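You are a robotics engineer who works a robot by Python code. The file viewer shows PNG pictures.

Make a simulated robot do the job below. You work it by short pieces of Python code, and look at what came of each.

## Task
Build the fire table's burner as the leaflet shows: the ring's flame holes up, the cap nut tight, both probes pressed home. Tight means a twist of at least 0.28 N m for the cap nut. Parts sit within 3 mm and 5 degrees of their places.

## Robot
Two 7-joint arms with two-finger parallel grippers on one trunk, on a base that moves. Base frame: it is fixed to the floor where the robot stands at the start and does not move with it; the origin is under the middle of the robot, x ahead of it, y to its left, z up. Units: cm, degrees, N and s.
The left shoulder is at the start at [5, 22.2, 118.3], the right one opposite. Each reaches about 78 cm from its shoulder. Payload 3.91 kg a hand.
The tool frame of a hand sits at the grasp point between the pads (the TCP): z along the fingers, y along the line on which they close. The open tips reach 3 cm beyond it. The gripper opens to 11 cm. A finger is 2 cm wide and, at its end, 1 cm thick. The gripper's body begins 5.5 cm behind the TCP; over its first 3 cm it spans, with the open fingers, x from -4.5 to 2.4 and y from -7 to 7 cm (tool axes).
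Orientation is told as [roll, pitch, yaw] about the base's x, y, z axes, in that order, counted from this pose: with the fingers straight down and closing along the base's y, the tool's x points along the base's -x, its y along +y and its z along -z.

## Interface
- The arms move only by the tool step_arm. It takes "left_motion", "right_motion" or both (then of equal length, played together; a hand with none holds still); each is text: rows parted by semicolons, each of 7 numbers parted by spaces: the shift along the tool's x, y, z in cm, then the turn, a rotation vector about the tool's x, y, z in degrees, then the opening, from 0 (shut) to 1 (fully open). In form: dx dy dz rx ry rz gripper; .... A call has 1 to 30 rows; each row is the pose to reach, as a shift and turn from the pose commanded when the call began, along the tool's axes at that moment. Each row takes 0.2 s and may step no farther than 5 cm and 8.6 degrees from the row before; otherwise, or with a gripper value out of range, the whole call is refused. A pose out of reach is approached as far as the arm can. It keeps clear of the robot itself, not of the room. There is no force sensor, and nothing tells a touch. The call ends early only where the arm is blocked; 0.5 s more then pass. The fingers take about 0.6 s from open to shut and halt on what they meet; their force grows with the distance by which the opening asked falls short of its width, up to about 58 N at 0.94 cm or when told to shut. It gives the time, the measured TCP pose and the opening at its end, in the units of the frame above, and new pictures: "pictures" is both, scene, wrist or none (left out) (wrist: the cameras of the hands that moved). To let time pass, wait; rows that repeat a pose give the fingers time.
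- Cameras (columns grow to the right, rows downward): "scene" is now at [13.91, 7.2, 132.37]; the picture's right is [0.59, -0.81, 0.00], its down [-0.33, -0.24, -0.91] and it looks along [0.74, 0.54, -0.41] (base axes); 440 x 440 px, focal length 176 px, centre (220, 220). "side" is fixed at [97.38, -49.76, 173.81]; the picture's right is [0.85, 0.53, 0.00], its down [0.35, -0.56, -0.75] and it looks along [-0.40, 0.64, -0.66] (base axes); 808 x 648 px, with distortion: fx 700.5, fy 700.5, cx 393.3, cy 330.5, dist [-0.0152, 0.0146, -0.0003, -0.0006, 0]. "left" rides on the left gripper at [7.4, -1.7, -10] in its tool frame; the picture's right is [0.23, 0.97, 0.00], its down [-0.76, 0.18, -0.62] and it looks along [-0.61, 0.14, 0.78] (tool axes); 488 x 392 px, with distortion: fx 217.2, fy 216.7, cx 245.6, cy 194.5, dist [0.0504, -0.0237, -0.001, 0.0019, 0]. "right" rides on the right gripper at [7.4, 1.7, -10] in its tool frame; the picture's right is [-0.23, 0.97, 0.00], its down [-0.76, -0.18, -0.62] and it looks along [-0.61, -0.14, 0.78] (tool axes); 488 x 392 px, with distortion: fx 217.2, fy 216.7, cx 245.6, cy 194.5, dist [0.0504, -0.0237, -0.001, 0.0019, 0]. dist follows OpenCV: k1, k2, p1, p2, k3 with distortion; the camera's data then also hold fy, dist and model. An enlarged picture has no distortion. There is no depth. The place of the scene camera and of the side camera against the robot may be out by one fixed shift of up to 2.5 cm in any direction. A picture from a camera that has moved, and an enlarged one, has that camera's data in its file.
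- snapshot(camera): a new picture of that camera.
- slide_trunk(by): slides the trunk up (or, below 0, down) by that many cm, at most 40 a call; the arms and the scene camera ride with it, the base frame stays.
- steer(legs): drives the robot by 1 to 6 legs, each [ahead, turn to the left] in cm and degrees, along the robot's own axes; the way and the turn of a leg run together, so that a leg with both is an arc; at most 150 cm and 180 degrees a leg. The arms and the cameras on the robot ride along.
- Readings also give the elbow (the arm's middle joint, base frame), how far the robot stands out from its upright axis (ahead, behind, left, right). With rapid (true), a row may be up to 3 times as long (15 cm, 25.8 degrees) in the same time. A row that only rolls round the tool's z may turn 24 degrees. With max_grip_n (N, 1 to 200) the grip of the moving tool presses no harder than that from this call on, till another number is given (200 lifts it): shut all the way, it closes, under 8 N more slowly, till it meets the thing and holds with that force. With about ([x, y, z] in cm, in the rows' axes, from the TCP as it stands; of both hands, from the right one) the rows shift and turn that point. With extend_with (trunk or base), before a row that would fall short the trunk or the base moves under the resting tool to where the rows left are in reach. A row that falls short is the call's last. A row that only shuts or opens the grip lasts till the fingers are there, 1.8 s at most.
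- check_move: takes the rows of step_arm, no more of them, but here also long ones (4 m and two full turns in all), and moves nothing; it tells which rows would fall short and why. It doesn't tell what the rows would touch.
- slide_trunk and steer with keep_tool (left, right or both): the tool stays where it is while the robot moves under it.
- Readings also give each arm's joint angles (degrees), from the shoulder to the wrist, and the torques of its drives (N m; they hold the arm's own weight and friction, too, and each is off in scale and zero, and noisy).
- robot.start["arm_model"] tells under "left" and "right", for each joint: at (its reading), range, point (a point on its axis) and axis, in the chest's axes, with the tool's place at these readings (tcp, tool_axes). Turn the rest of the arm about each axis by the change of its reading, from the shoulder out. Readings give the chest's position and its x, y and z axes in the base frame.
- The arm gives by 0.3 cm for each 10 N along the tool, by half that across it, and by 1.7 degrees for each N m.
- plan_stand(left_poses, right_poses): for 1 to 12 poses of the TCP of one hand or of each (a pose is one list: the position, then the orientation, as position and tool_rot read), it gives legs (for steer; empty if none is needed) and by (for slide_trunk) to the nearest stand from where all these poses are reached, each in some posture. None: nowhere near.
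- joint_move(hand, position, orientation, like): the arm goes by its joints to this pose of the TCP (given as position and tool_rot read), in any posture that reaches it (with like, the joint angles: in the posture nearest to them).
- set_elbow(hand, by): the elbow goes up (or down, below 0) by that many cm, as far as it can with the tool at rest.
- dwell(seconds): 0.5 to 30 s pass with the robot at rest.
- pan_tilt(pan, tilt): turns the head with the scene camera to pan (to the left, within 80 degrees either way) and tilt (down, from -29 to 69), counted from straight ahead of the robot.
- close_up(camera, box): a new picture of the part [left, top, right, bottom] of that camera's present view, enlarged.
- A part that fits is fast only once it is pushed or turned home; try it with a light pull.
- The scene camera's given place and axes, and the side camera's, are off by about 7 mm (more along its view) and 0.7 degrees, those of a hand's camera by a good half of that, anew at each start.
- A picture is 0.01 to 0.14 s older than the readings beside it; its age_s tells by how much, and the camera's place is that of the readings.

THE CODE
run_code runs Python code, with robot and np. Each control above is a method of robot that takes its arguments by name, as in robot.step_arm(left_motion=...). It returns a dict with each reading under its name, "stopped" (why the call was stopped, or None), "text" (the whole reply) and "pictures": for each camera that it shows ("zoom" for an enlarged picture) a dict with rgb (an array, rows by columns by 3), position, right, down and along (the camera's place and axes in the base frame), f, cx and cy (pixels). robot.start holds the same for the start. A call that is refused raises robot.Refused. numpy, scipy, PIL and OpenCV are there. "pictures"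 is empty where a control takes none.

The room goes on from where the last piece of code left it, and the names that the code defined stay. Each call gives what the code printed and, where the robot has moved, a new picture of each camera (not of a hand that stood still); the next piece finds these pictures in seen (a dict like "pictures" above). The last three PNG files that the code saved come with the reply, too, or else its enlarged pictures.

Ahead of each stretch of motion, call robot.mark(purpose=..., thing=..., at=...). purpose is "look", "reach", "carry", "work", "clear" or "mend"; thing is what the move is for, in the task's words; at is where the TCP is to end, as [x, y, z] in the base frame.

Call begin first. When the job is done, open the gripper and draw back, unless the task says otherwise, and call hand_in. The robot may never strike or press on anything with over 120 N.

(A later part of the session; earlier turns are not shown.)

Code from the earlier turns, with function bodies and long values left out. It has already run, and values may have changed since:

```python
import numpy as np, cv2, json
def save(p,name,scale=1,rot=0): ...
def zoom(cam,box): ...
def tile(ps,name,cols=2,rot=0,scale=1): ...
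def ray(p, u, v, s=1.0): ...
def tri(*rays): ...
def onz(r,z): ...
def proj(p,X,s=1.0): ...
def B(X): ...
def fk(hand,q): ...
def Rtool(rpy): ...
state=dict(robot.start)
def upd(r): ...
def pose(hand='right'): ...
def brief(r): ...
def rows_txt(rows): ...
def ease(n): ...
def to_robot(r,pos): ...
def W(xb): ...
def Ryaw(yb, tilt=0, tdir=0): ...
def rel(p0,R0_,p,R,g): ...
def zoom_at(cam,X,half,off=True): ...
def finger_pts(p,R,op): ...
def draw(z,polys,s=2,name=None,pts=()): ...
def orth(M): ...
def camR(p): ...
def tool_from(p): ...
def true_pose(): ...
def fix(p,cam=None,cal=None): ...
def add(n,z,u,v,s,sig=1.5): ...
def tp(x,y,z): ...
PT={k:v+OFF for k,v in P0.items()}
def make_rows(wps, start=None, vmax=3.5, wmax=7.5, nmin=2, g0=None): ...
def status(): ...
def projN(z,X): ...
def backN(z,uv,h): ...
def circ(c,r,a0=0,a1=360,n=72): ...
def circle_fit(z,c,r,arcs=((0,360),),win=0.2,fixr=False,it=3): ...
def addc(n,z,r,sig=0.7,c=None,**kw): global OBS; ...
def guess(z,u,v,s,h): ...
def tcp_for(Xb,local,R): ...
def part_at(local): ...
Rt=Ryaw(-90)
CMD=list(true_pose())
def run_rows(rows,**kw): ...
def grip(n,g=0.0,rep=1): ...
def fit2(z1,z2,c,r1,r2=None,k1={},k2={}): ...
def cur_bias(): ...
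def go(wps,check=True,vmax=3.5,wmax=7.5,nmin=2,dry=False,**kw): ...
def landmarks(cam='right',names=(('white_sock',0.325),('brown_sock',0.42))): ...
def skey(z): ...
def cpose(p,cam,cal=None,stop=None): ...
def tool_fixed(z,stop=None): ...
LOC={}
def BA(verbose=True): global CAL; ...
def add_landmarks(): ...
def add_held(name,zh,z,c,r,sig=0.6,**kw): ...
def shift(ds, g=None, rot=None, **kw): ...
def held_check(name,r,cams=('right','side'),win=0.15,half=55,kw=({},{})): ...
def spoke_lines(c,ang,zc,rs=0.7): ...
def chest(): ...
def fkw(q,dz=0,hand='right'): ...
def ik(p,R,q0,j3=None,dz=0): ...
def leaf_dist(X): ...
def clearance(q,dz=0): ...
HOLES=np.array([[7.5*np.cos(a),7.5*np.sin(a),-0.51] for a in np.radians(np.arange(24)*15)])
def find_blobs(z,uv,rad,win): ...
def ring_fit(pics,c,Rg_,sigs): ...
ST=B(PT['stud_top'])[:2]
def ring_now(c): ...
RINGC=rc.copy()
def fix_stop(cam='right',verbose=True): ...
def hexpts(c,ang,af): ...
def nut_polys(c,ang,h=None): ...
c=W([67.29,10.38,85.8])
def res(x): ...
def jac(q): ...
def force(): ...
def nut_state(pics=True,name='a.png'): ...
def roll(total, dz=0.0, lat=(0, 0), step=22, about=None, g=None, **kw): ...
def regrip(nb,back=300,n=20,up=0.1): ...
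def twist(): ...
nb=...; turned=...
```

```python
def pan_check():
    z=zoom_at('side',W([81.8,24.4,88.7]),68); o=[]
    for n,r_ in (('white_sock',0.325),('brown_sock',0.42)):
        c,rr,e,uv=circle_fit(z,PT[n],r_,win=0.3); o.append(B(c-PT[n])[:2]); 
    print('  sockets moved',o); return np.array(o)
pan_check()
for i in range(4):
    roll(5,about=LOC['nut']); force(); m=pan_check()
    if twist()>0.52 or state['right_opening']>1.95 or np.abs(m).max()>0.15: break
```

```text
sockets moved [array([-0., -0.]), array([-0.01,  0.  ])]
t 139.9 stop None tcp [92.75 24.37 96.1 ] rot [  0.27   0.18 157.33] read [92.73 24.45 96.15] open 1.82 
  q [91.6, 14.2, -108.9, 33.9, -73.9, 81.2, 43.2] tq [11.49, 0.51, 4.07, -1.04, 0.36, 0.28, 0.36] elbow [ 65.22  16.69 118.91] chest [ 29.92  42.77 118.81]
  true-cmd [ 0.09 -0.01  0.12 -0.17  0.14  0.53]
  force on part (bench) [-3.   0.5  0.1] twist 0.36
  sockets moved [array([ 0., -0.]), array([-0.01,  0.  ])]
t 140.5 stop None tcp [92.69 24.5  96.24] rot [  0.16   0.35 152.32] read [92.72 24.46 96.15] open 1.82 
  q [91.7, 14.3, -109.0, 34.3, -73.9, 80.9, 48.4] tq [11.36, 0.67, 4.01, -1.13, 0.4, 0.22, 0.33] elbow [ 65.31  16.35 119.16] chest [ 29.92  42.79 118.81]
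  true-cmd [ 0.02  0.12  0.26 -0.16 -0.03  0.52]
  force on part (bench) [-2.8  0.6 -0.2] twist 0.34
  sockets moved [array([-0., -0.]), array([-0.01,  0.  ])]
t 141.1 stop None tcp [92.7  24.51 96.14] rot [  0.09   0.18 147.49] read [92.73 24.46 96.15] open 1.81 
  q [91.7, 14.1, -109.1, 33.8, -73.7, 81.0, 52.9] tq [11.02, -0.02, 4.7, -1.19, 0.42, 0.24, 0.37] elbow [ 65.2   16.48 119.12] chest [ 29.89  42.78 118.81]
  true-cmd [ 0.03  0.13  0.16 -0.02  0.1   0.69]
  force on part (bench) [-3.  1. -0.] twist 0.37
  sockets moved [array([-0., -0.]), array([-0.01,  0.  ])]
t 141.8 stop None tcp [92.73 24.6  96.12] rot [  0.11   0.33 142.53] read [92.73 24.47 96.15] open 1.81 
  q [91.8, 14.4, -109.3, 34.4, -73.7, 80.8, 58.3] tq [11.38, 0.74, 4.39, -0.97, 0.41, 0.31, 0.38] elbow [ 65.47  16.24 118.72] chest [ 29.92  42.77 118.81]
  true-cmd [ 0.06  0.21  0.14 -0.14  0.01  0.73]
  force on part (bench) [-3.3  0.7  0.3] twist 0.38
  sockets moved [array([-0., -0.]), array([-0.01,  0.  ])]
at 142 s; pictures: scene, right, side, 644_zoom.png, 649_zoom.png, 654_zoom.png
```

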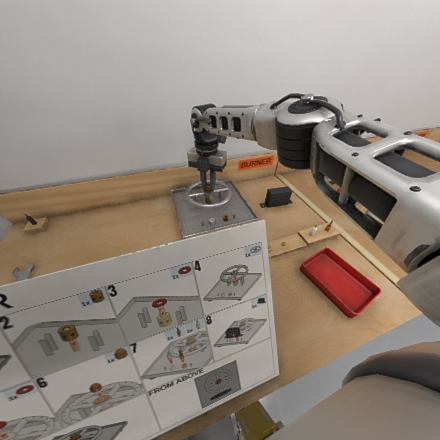

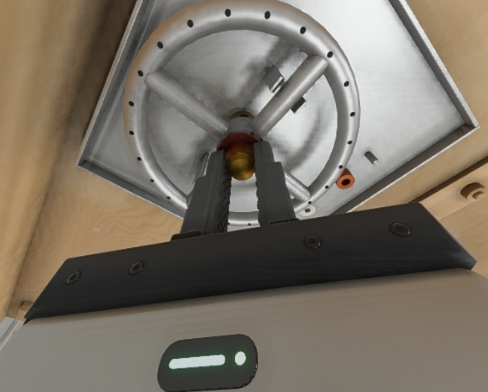

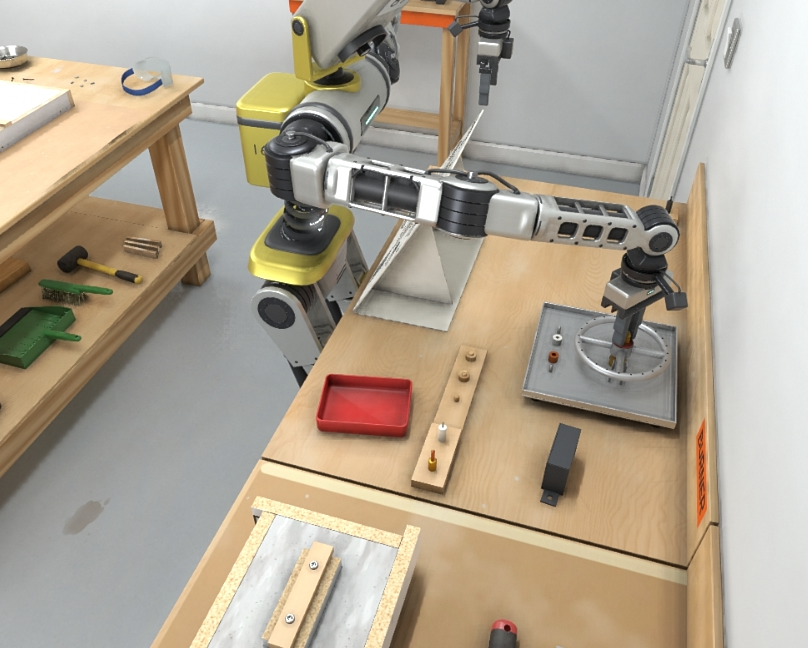

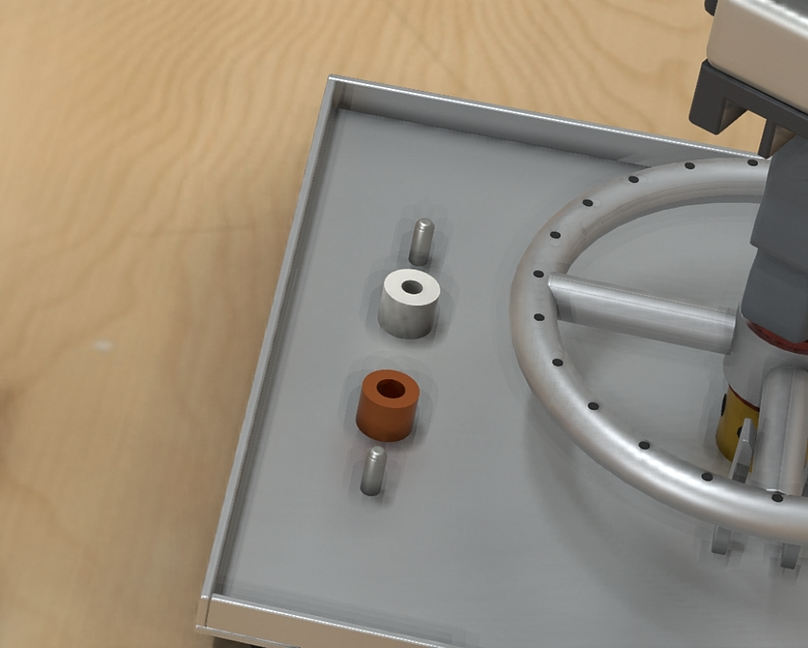

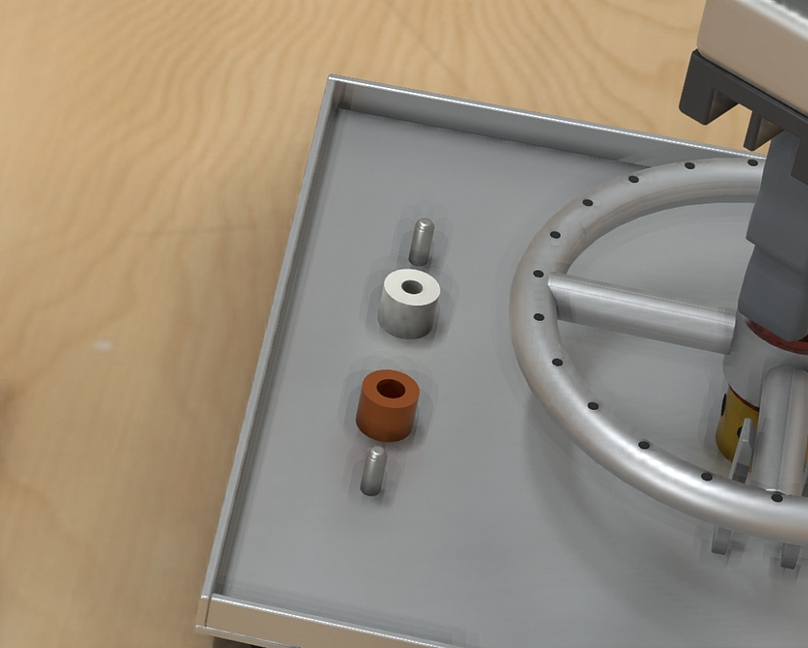

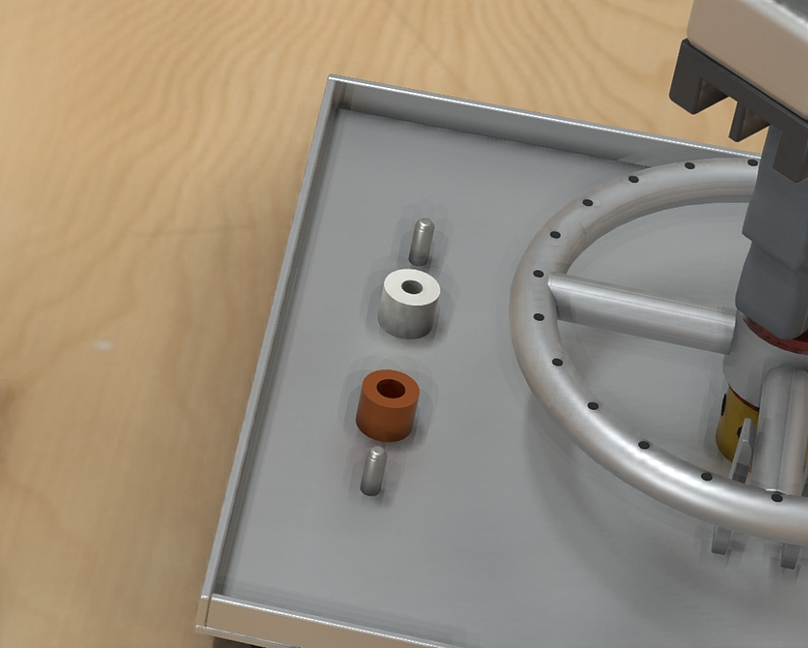

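```python
hist=[]
for i in range(4):
    roll(10,dz=0.004,about=LOC['nut']); force(); m=pan_check(); hist.append(twist())
    if twist()>0.48 or state['right_opening']>1.95 or np.abs(m).max()>0.15: break
print(hist)
a=zoom_at('right',W([*ST,93.3]),45); b=zoom_at('side',W([*ST,92]),68); tile([a,b],'a.png')
```

```text
t 142.5 stop None tcp [92.63 24.5  96.15] rot [  0.07   0.2  132.53] read [92.74 24.48 96.14] open 1.81 
  q [91.8, 14.1, -109.5, 33.8, -73.3, 80.9, 67.9] tq [11.31, -0.25, 4.78, -1.18, 0.52, 0.23, 0.47] elbow [ 65.22  16.4  119.09] chest [ 29.89  42.78 118.81]
  true-cmd [-0.06  0.09  0.18 -0.05  0.12  0.73]
  force on part (bench) [-3.1  1.4  0.5] twist 0.47
  sockets moved [array([-0., -0.]), array([-0.01,  0.  ])]
t 143.2 stop None tcp [92.72 24.46 96.14] rot [ -0.15   0.31 122.61] read [92.89 24.57 96.13] open 1.81 
  q [91.9, 14.2, -109.8, 34.3, -73.1, 80.6, 78.1] tq [11.26, -0.67, 4.29, -1.36, 0.62, 0.31, 0.55] elbow [ 65.46  16.25 118.96] chest [ 29.93  42.77 118.81]
  true-cmd [ 0.02  0.05  0.16 -0.03 -0.09  0.81]
  force on part (bench) [-3.6  1.5  0.2] twist 0.56
  sockets moved [array([-0., -0.]), array([-0.01,  0.01])]
[0.47, 0.55]
at 143 s; pictures: scene, right, side, a.png
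```

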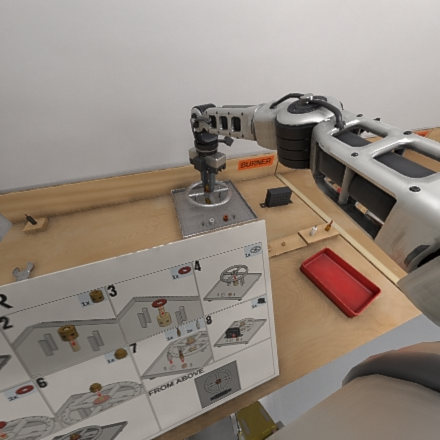

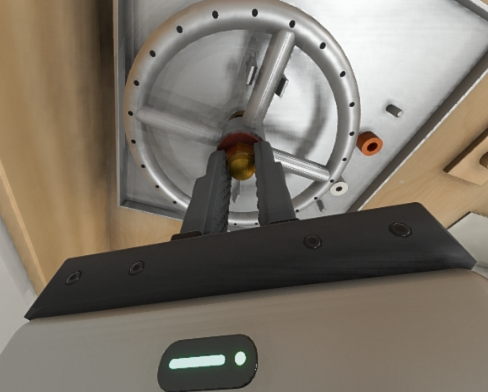

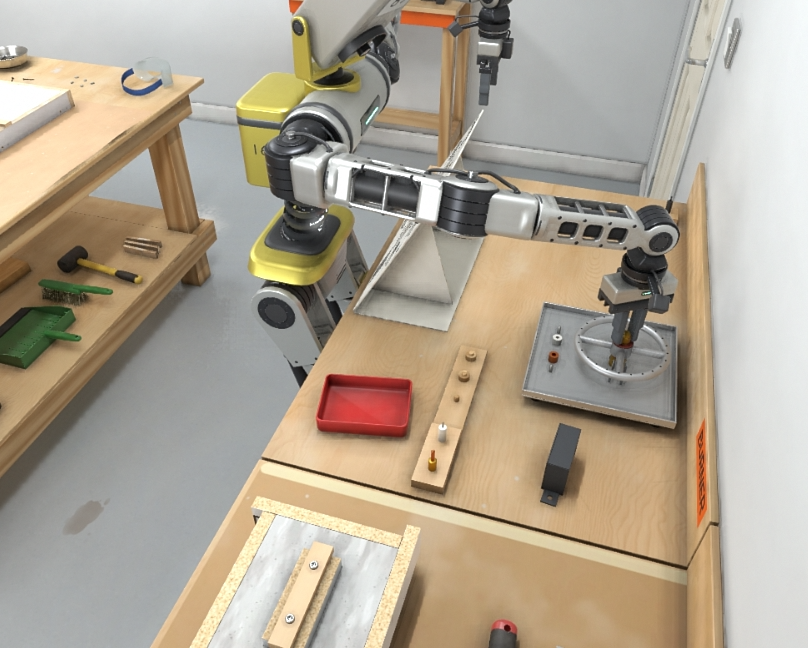

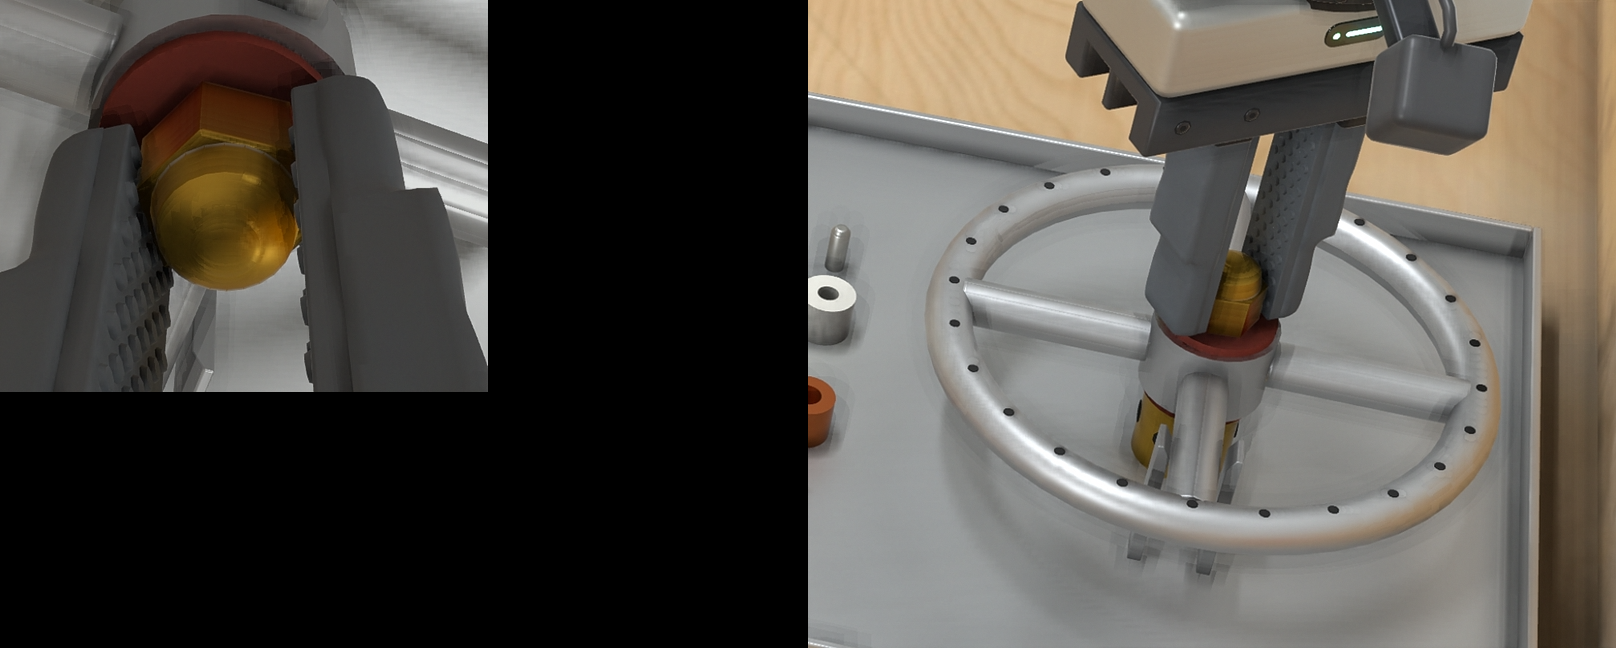

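```python
robot.mark(purpose='clear',thing='cap nut',at=list(W([*ST,99.6])))
grip(30,3.0/11)
print({k:B(PT[k]) for k in ('white_top','white_tip','cu_top','cu_tip','block_FR','block_BR')})
w=B(PT['white_top']); tgt=W([w[0],w[1],91.0]); BG=[0.05,0.08,0.2,0.1,0.1,0.15]
robot.mark(purpose='reach',thing='white probe',at=list(tgt))
p,R=true_pose()
go([(p+[0,0,3.2],R,None),(W([86,16.5,101]),Ryaw(175),None),(W([71,2,98.5]),Ryaw(-105),2.6,BG),(W([w[0],w[1],95]),Rt,2.6,BG),(tgt,Rt,2.6,BG)],vmax=2.8,wmax=8)
p,R=true_pose()
Q1=zoom_at('right',PT['white_top']-[0,0,1],50); Q2=zoom_at('side',PT['white_top'],68)
c=PT['white_top']
tile([np.array(draw(fix(z),[circ(c,0.65),circ(c-[0,0,3.0],0.65)]+finger_pts(p,R,state['right_opening']+.14),s,pts=[PT['white_tip']])) for z,s in ((Q1,1.6),(Q2,1))],'a.png')
print(R.T@(c-p))
```

```text
t 143.9 stop None tcp [92.68 24.46 96.07] rot [ -0.08   0.32 121.9 ] read [92.84 24.52 96.2 ] open 3.04 
  q [92.0, 14.2, -109.8, 34.2, -73.1, 80.7, 78.7] tq [11.88, -0.74, 4.76, -1.42, -0.04, -0.14, 0.06] elbow [ 65.46  16.25 118.96] chest [ 29.88  42.78 118.81]
  true-cmd [-0.02  0.05  0.1  -0.08 -0.04  0.1 ]
{'white_top': array([67.41, -1.2 , 89.77]), 'white_tip': array([67.4 , -1.21, 91.04]), 'cu_top': array([67.36, -7.17, 88.79]), 'cu_tip': array([67.38, -7.19, 91.03]), 'block_FR': array([ 64.92, -10.15,  86.78]), 'block_BR': array([ 69.82, -10.17,  86.8 ])}
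Traceback (most recent call last):
  File "code62", line 8, in <module>
    go([(p+[0,0,3.2],R,None),(W([86,16.5,101]),Ryaw(175),None),(W([71,2,98.5]),Ryaw(-105),2.6,BG),(W([w[0],w[1],95]),Rt,2.6,BG),(tgt,Rt,2.6,BG)],vmax=2.8,wmax=8)
    ~~^^^^^^^^^^^^^^^^^^^^^^^^^^^^^^^^^^^^^^^^^^^^^^^^^^^^^^^^^^^^^^^^^^^^^^^^^^^^^^^^^^^^^^^^^^^^^^^^^^^^^^^^^^^^^^^^^^^^^^^^^^^^^^^^^^^^^^^^^^^^^^^^^^^^^^^^^^^
  File "code30", line 10, in go
    assert len(rows)<=30,len(rows)
           ^^^^^^^^^^^^^
AssertionError: 31
at 144 s; pictures: scene, right, side
```

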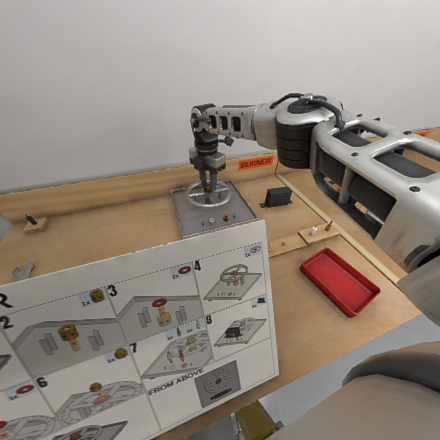

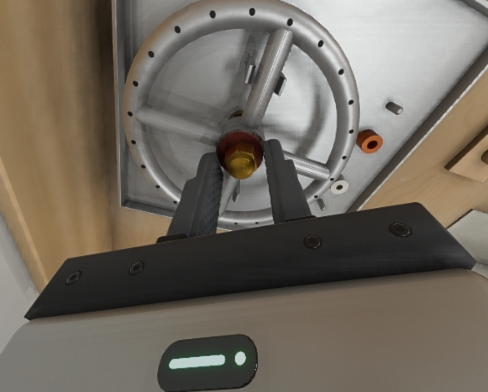

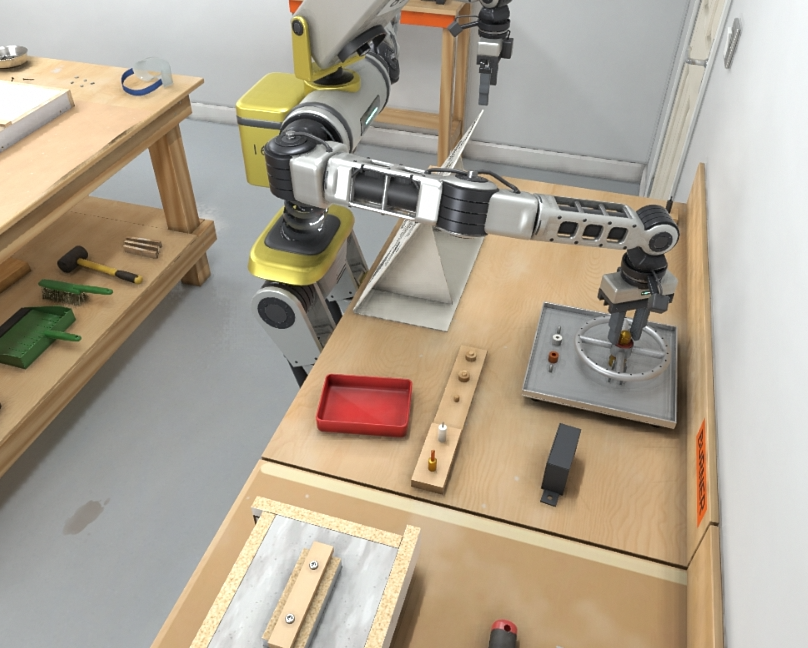

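```python
p,R=true_pose()
go([(p+[0,0,3.2],Ryaw(135),None),(W([86,16.5,101]),Ryaw(180),None),(W([71,2,98.5]),Ryaw(-110),2.6,BG),(W([w[0],w[1],95]),Rt,2.6,BG),(tgt,Rt,2.6,BG)],vmax=2.8,wmax=8)
p,R=true_pose()
Q1=zoom_at('right',PT['white_top']-[0,0,1],50); Q2=zoom_at('side',PT['white_top'],68)
c=PT['white_top']
tile([np.array(draw(fix(z),[circ(c,0.65),circ(c-[0,0,3.0],0.65)]+finger_pts(p,R,state['right_opening']+.14),s,pts=[PT['white_tip']])) for z,s in ((Q1,1.6),(Q2,1))],'a.png')
print(R.T@(c-p))
# the ring turned a little with the nut: measure it anew as the landmark
rc,Rw,N2,N4=ring_now(RINGC); RING=rc+HOLES@Rw.T; RINGC=rc.copy(); tile([N2,N4],'b.png')
```

```text
t 149.0 stop None tcp [67.41 -1.27 90.82] rot [  0.18   0.16 -90.21] read [67.63 -1.21 90.79] open 2.64 
  q [95.5, 85.8, -113.5, 102.8, -93.8, 72.0, -70.0] tq [4.86, -0.86, 7.62, 0.33, -0.03, -0.16, 0.05] elbow [ 41.14  -9.13 118.84] chest [ 30.    42.82 119.05]
  true-cmd [ 0.05  0.    0.02  0.26 -0.08 -0.06]
[ 0.08 -0.    1.05]
white_sock scene [81.82 26.82 88.7 ] r 0.848 err 0.006
brown_sock scene [81.81 22.02 88.69] r 0.395 err 0.011
   side 24 mean [ 0.09 -0.05] sd [0.23 0.32]
   scene 24 mean [0.16 0.2 ] sd [0.16 0.14]
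top [92.81 24.41 92.58] rot [ 0.03 -0.03 -1.  ] bottom [92.81 24.41 90.18]
at 149 s; pictures: scene, right, side, a.png, b.png
```

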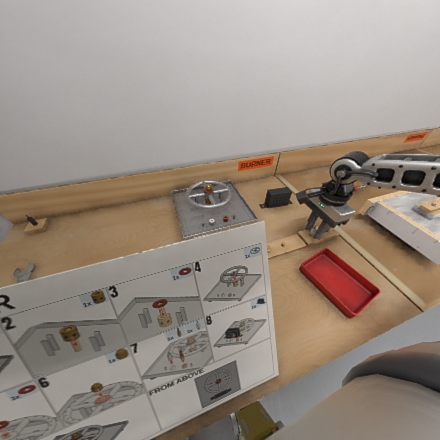

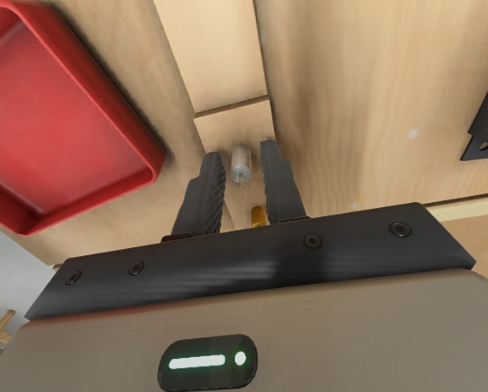

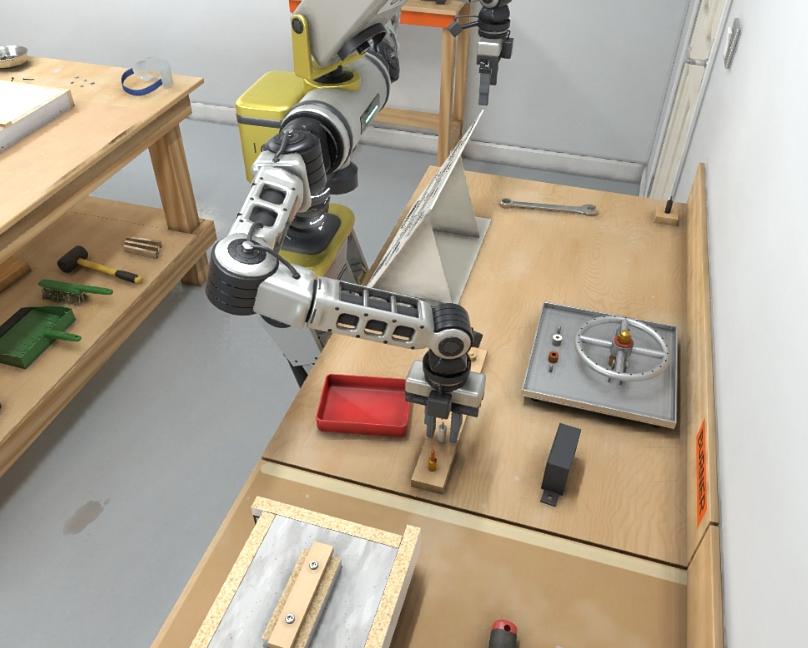

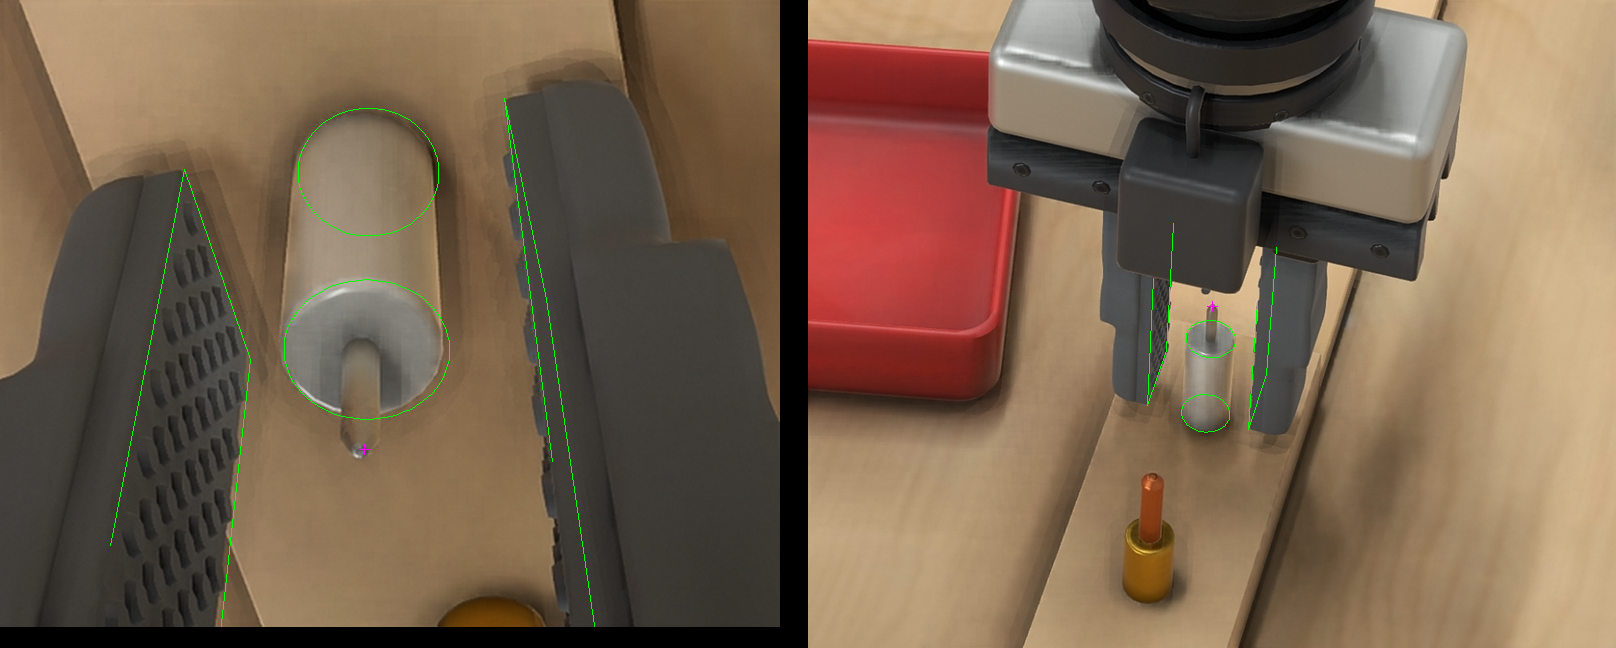

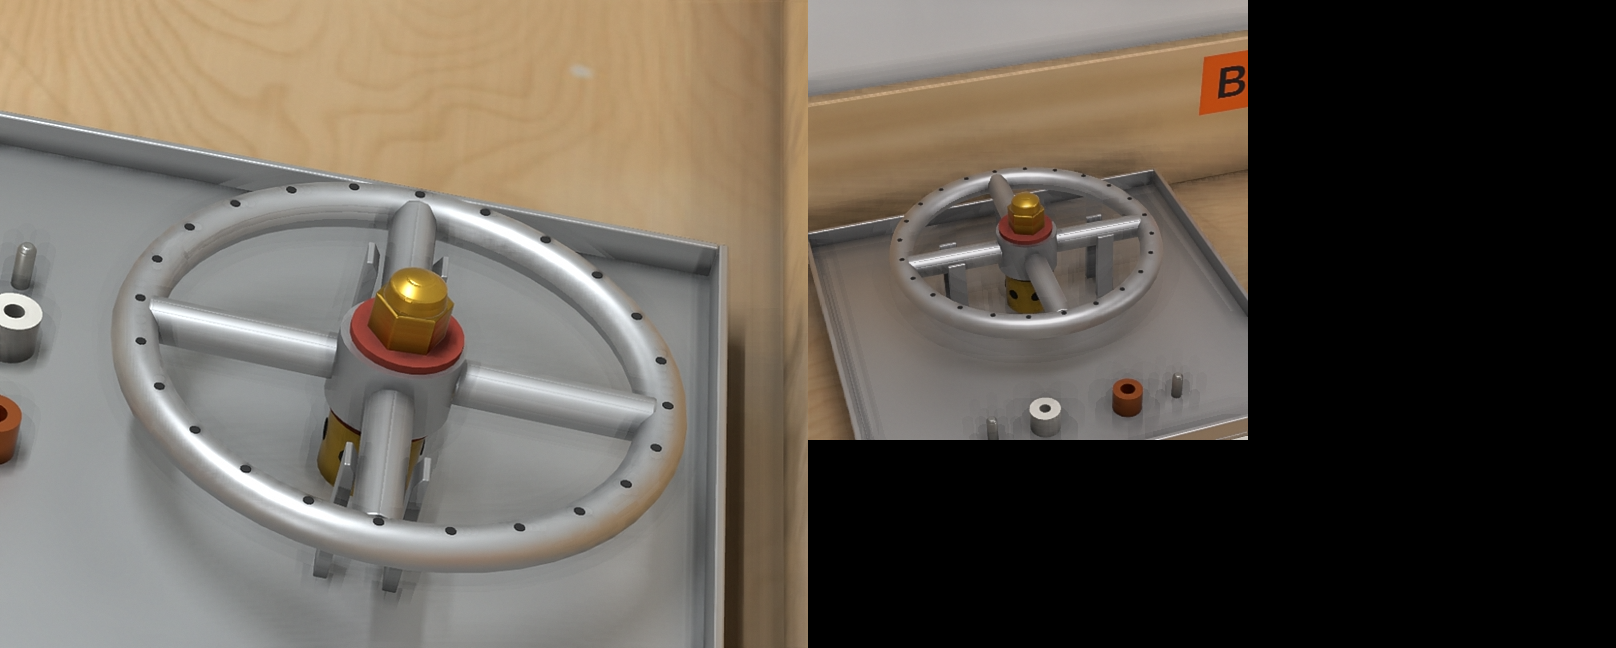

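```python
grip(35)
assert 1.1<state['right_opening']<1.45
p,R=true_pose(); b=B(p); LOC['wtop']=np.array([0.07,-0.02,1.05])
WS=B(PT['white_sock']); BS2=[0.05,0.08,0.12,0.1,0.1,0.1]
robot.mark(purpose='carry',thing='white probe',at=list(W([WS[0],WS[1],92.8])))
go([(p+[0,0,1.2],R,None),(p+[0,0,3.2],R,None),(W([72,8,97]),Rt,None,BS2),(W([80,23.5,96.8]),Rt,None,BS2),(tcp_for([WS[0],WS[1],94.1],LOC['wtop'],Rt),Rt,None,BS2)],vmax=2.4)
z=fix_stop(); fix_stop('scene'); p,R=tool_fixed(z); c=p+R@LOC['wtop']; print(B(c))
Q1=zoom_at('right',c-[0,0,2.2],48); Q2=zoom_at('side',c-[0,0,2.5],68); Q3=zoom_at('scene',c-[0,0,2.5],37)
def probe_polys(c,R,L=3.0,r=0.65,rp=0.3,Lp=1.1):
    ax=R@np.array([0,0,1.]); return [circ(c,r),circ(c+ax*L,r),circ(c+ax*(L+Lp),rp)]
def crop(z,X,half,s,polys,pts=()):
    zf=fix(z); u,v=projN(zf,X)[0]; x0,y0=int(max(0,u-half)),int(max(0,v-half)); q=dict(zf); q['rgb']=z['rgb'][y0:y0+2*half,x0:x0+2*half]; q['cx']=z['cx']-x0; q['cy']=z['cy']-y0
    return np.array(draw(q,polys,s,pts=pts)),(x0,y0,s)
polys=probe_polys(c,R)+[circ(PT['white_sock'],0.325),circ(PT['white_sock'],0.85)]
draw(fix(Q1),polys,2.2,'a.png')
i2,k2=crop(Q2,c-[0,0,2.7],110,4,polys); i3,k3=crop(Q3,c-[0,0,2.7],55,8,polys); tile([i2,i3],'b.png'); print(k2,k3)
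tile([crop(Q2,c-[0,0,2.7],110,4,[])[0],crop(Q3,c-[0,0,2.7],55,8,[])[0]],'c.png')
```

```text
t 150.2 stop None tcp [67.41 -1.27 90.82] rot [  0.21   0.15 -90.22] read [67.62 -1.21 90.79] open 1.14 
  q [95.5, 85.8, -113.5, 102.8, -93.8, 72.0, -70.0] tq [4.62, -1.62, 7.65, 0.17, -0.02, -0.24, -0.01] elbow [ 41.14  -9.13 118.84] chest [ 29.99  42.82 119.05]
  true-cmd [ 0.04  0.    0.02  0.25 -0.11 -0.07]
t 154.0 stop None tcp [82.06 26.81 95.2 ] rot [  0.    -0.14 -89.71] read [82.   26.85 95.1 ] open 1.14 
  q [97.0, 33.1, -110.0, 82.1, -81.8, 75.0, -41.1] tq [10.34, 0.68, 7.96, -0.69, -0.13, -0.26, 0.04] elbow [ 62.43   6.88 121.13] chest [ 30.    42.76 118.92]
  true-cmd [ 0.27  0.14  0.17 -0.04  0.1   0.39]
  stop right 9 [ 0.05  0.08 -0.07] [-0.14 -0.02 -0.  ] rms 0.23
  stop scene 15 [ 0.02 -0.01 -0.03] [ 0.02 -0.   -0.03] rms 0.33
[81.88 26.87 94.14]
(294, 233, 4) (156, 175, 8)
at 154 s; pictures: scene, right, side, a.png, b.png, c.png
```

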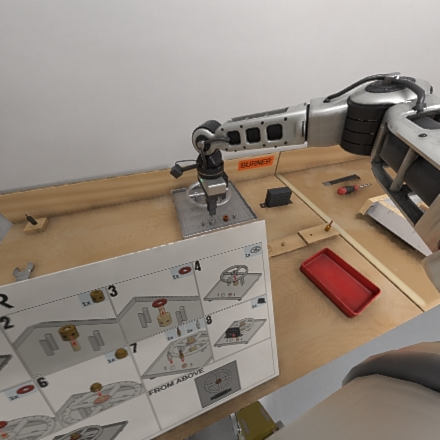

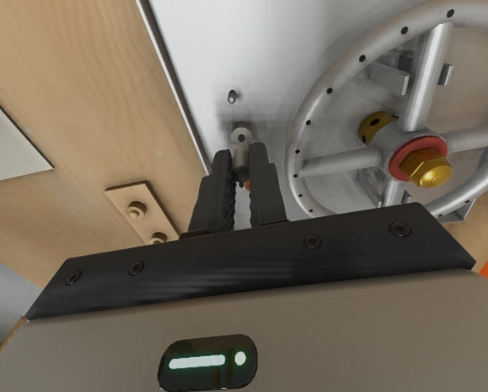

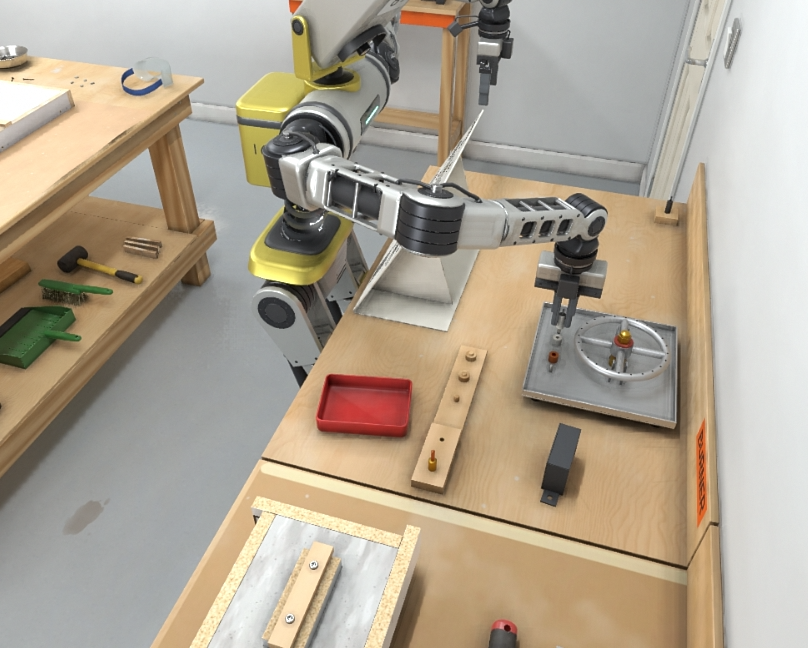

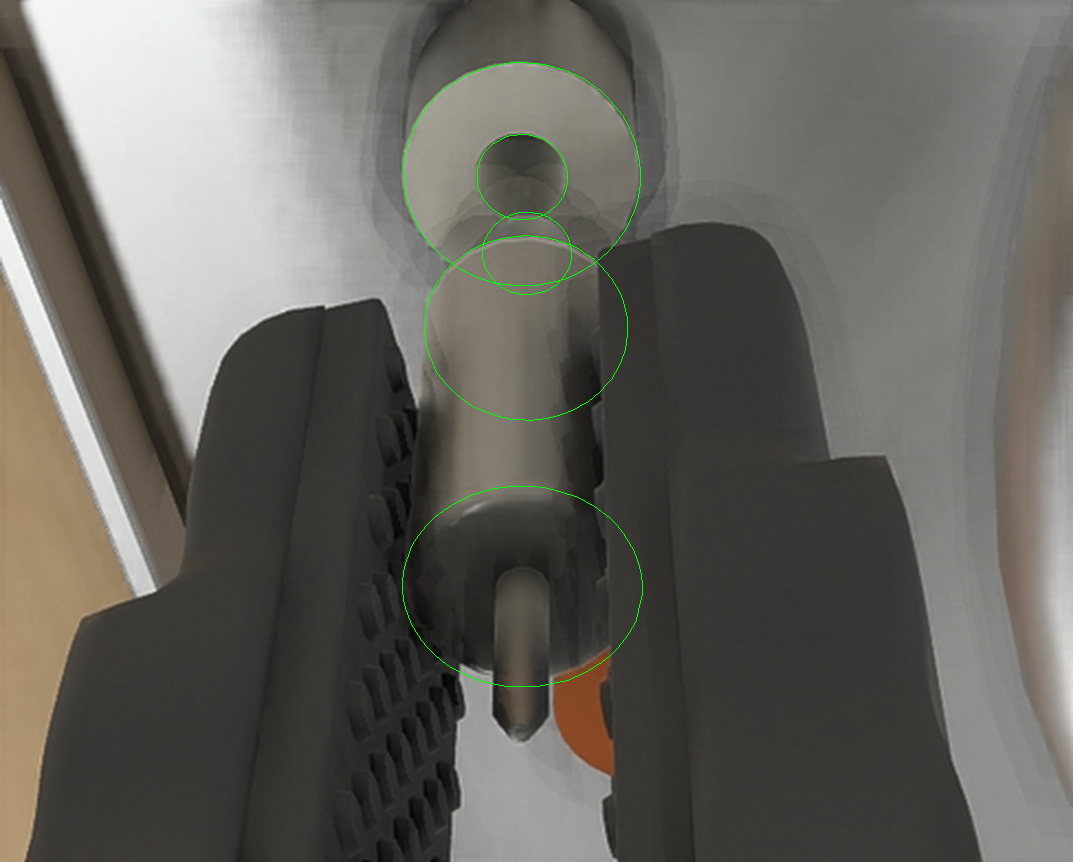

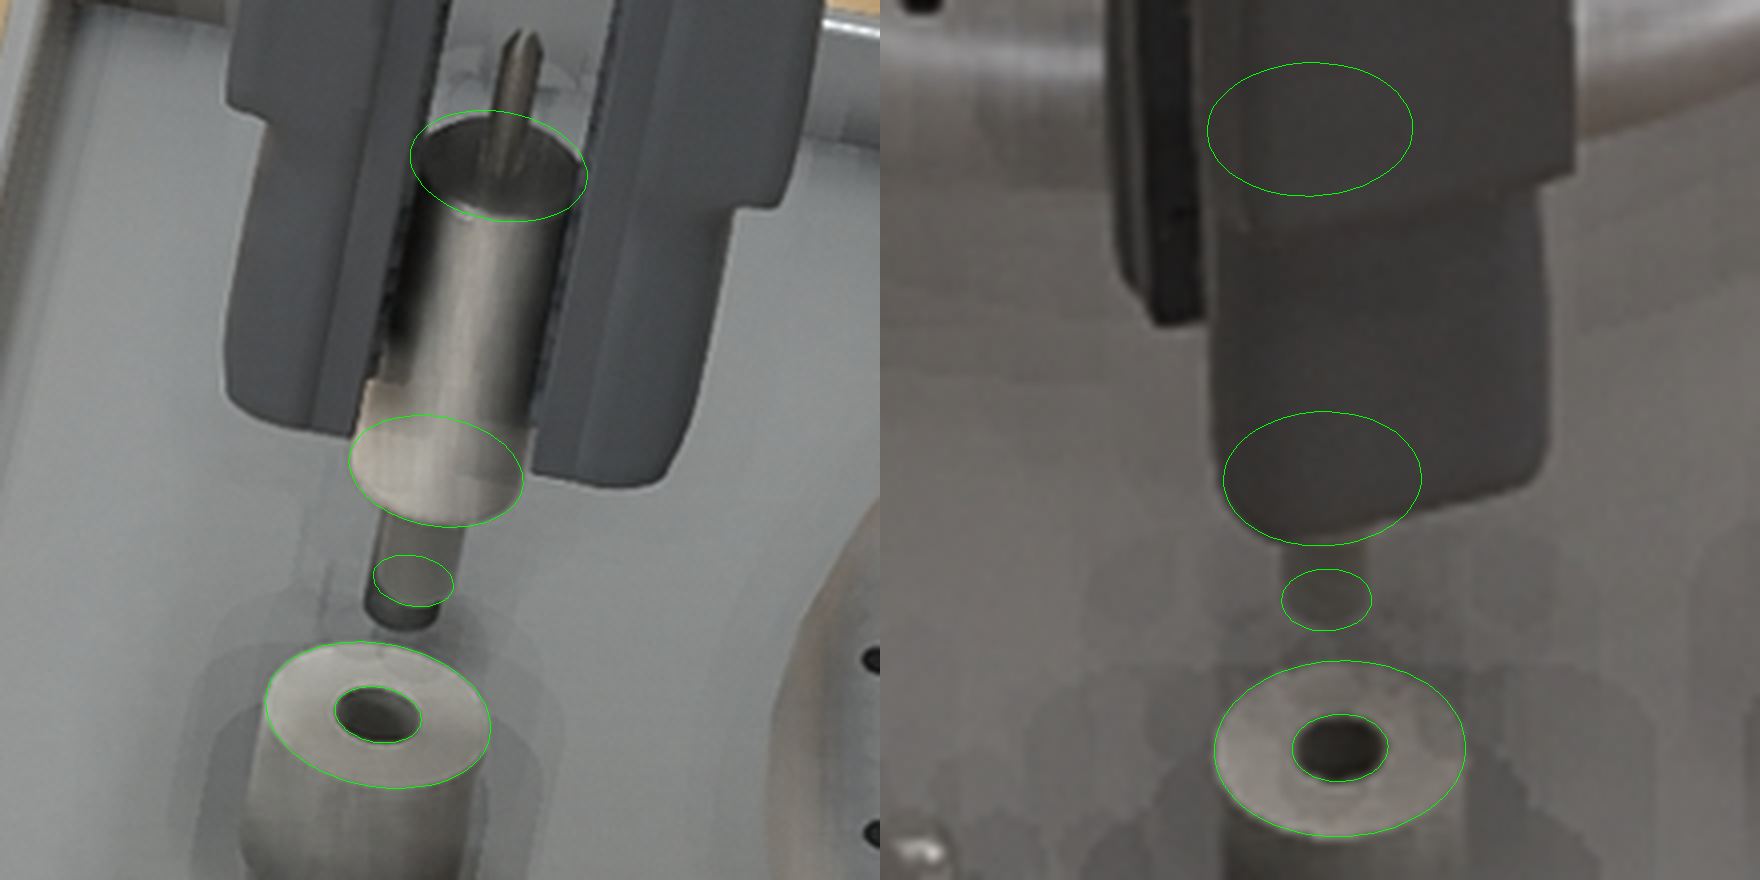

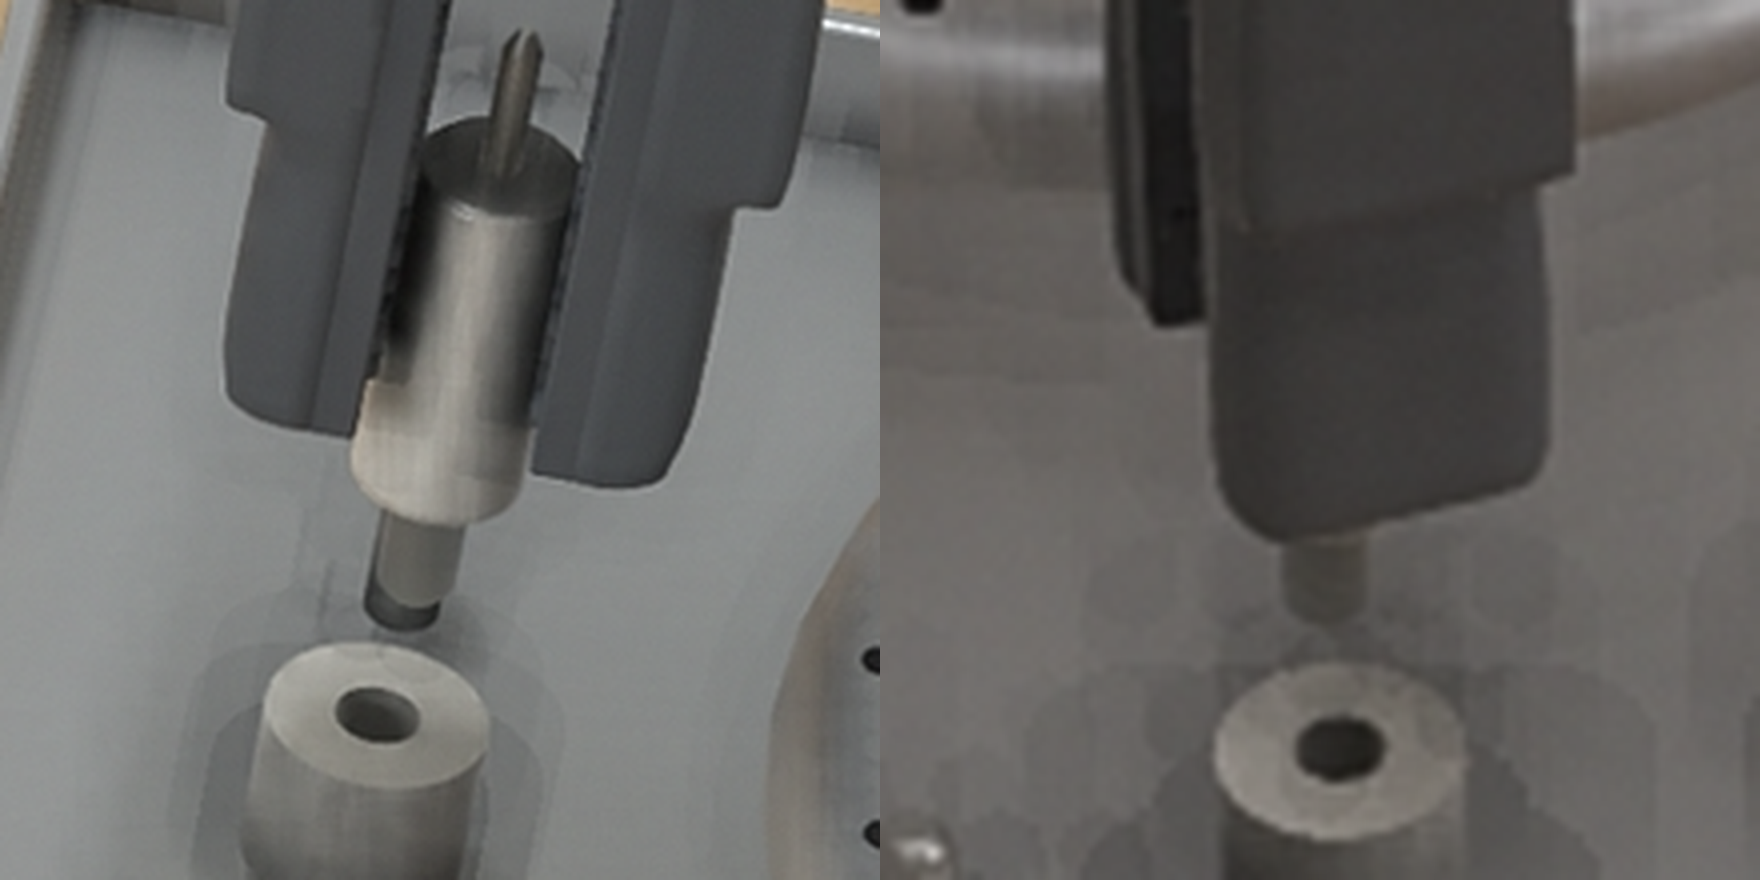

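```python
LOC['wtip']=LOC['wtop']+[0,0.015,4.1]
def probe_state(name,sock,L,r=0.65,rp=0.3,pics=True):
    z=fix_stop(verbose=False); p,R=tool_fixed(z); c=p+R@LOC[name+'top']; tip=p+R@LOC[name+'tip']
    print('  tip',B(tip),'err',B(PT[sock]-tip),'cmd tip z',(CMD[0]+CMD[1]@LOC[name+'tip'])[2].round(2))
    if pics:
        fix_stop('scene',False)
        a=zoom_at('right',c-[0,0,L*0.7],48); b=zoom_at('side',c-[0,0,L*0.8],68); d=zoom_at('scene',c-[0,0,L*0.8],37)
        polys=probe_polys(c,R,L,r,rp)+[circ(PT[sock],0.85)]
        tile([np.array(draw(fix(a),polys,1.6)),crop(b,c-[0,0,L*0.9],105,3,polys)[0],crop(b,c-[0,0,L*0.9],105,3,[])[0],crop(d,c-[0,0,L*0.9],52,6,[])[0]],'a.png')
    return B(PT[sock]-tip)
e=probe_state('w','white_sock',3.0,pics=False)
d=e[2]+0.25
shift([[e[0]*.7,e[1]*.7,d*0.35],[e[0],e[1],d*0.8],[e[0],e[1],d]])
e=probe_state('w','white_sock',3.0); print(state['right_joint torques'])
```

```text
tip [81.9  26.86 90.03] err [-0.08 -0.04 -1.33] cmd tip z 89.88
t 155.0 stop None tcp [81.71 26.7  94.17] rot [  0.16  -0.03 -89.66] read [81.9  26.72 93.99] open 1.14 
  q [95.9, 33.2, -110.3, 82.2, -82.6, 73.9, -40.9] tq [9.74, -1.12, 8.1, -0.98, 0.03, -0.21, -0.09] elbow [ 62.23   6.93 120.86] chest [ 29.99  42.76 118.92]
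  true-cmd [-0.    0.07  0.22  0.07 -0.06  0.44]
  tip [81.78 26.71 89.  ] err [ 0.04  0.11 -0.3 ] cmd tip z 88.8
[9.74, -1.12, 8.1, -0.98, 0.03, -0.21, -0.09]
at 155 s; pictures: scene, right, side, a.png
```

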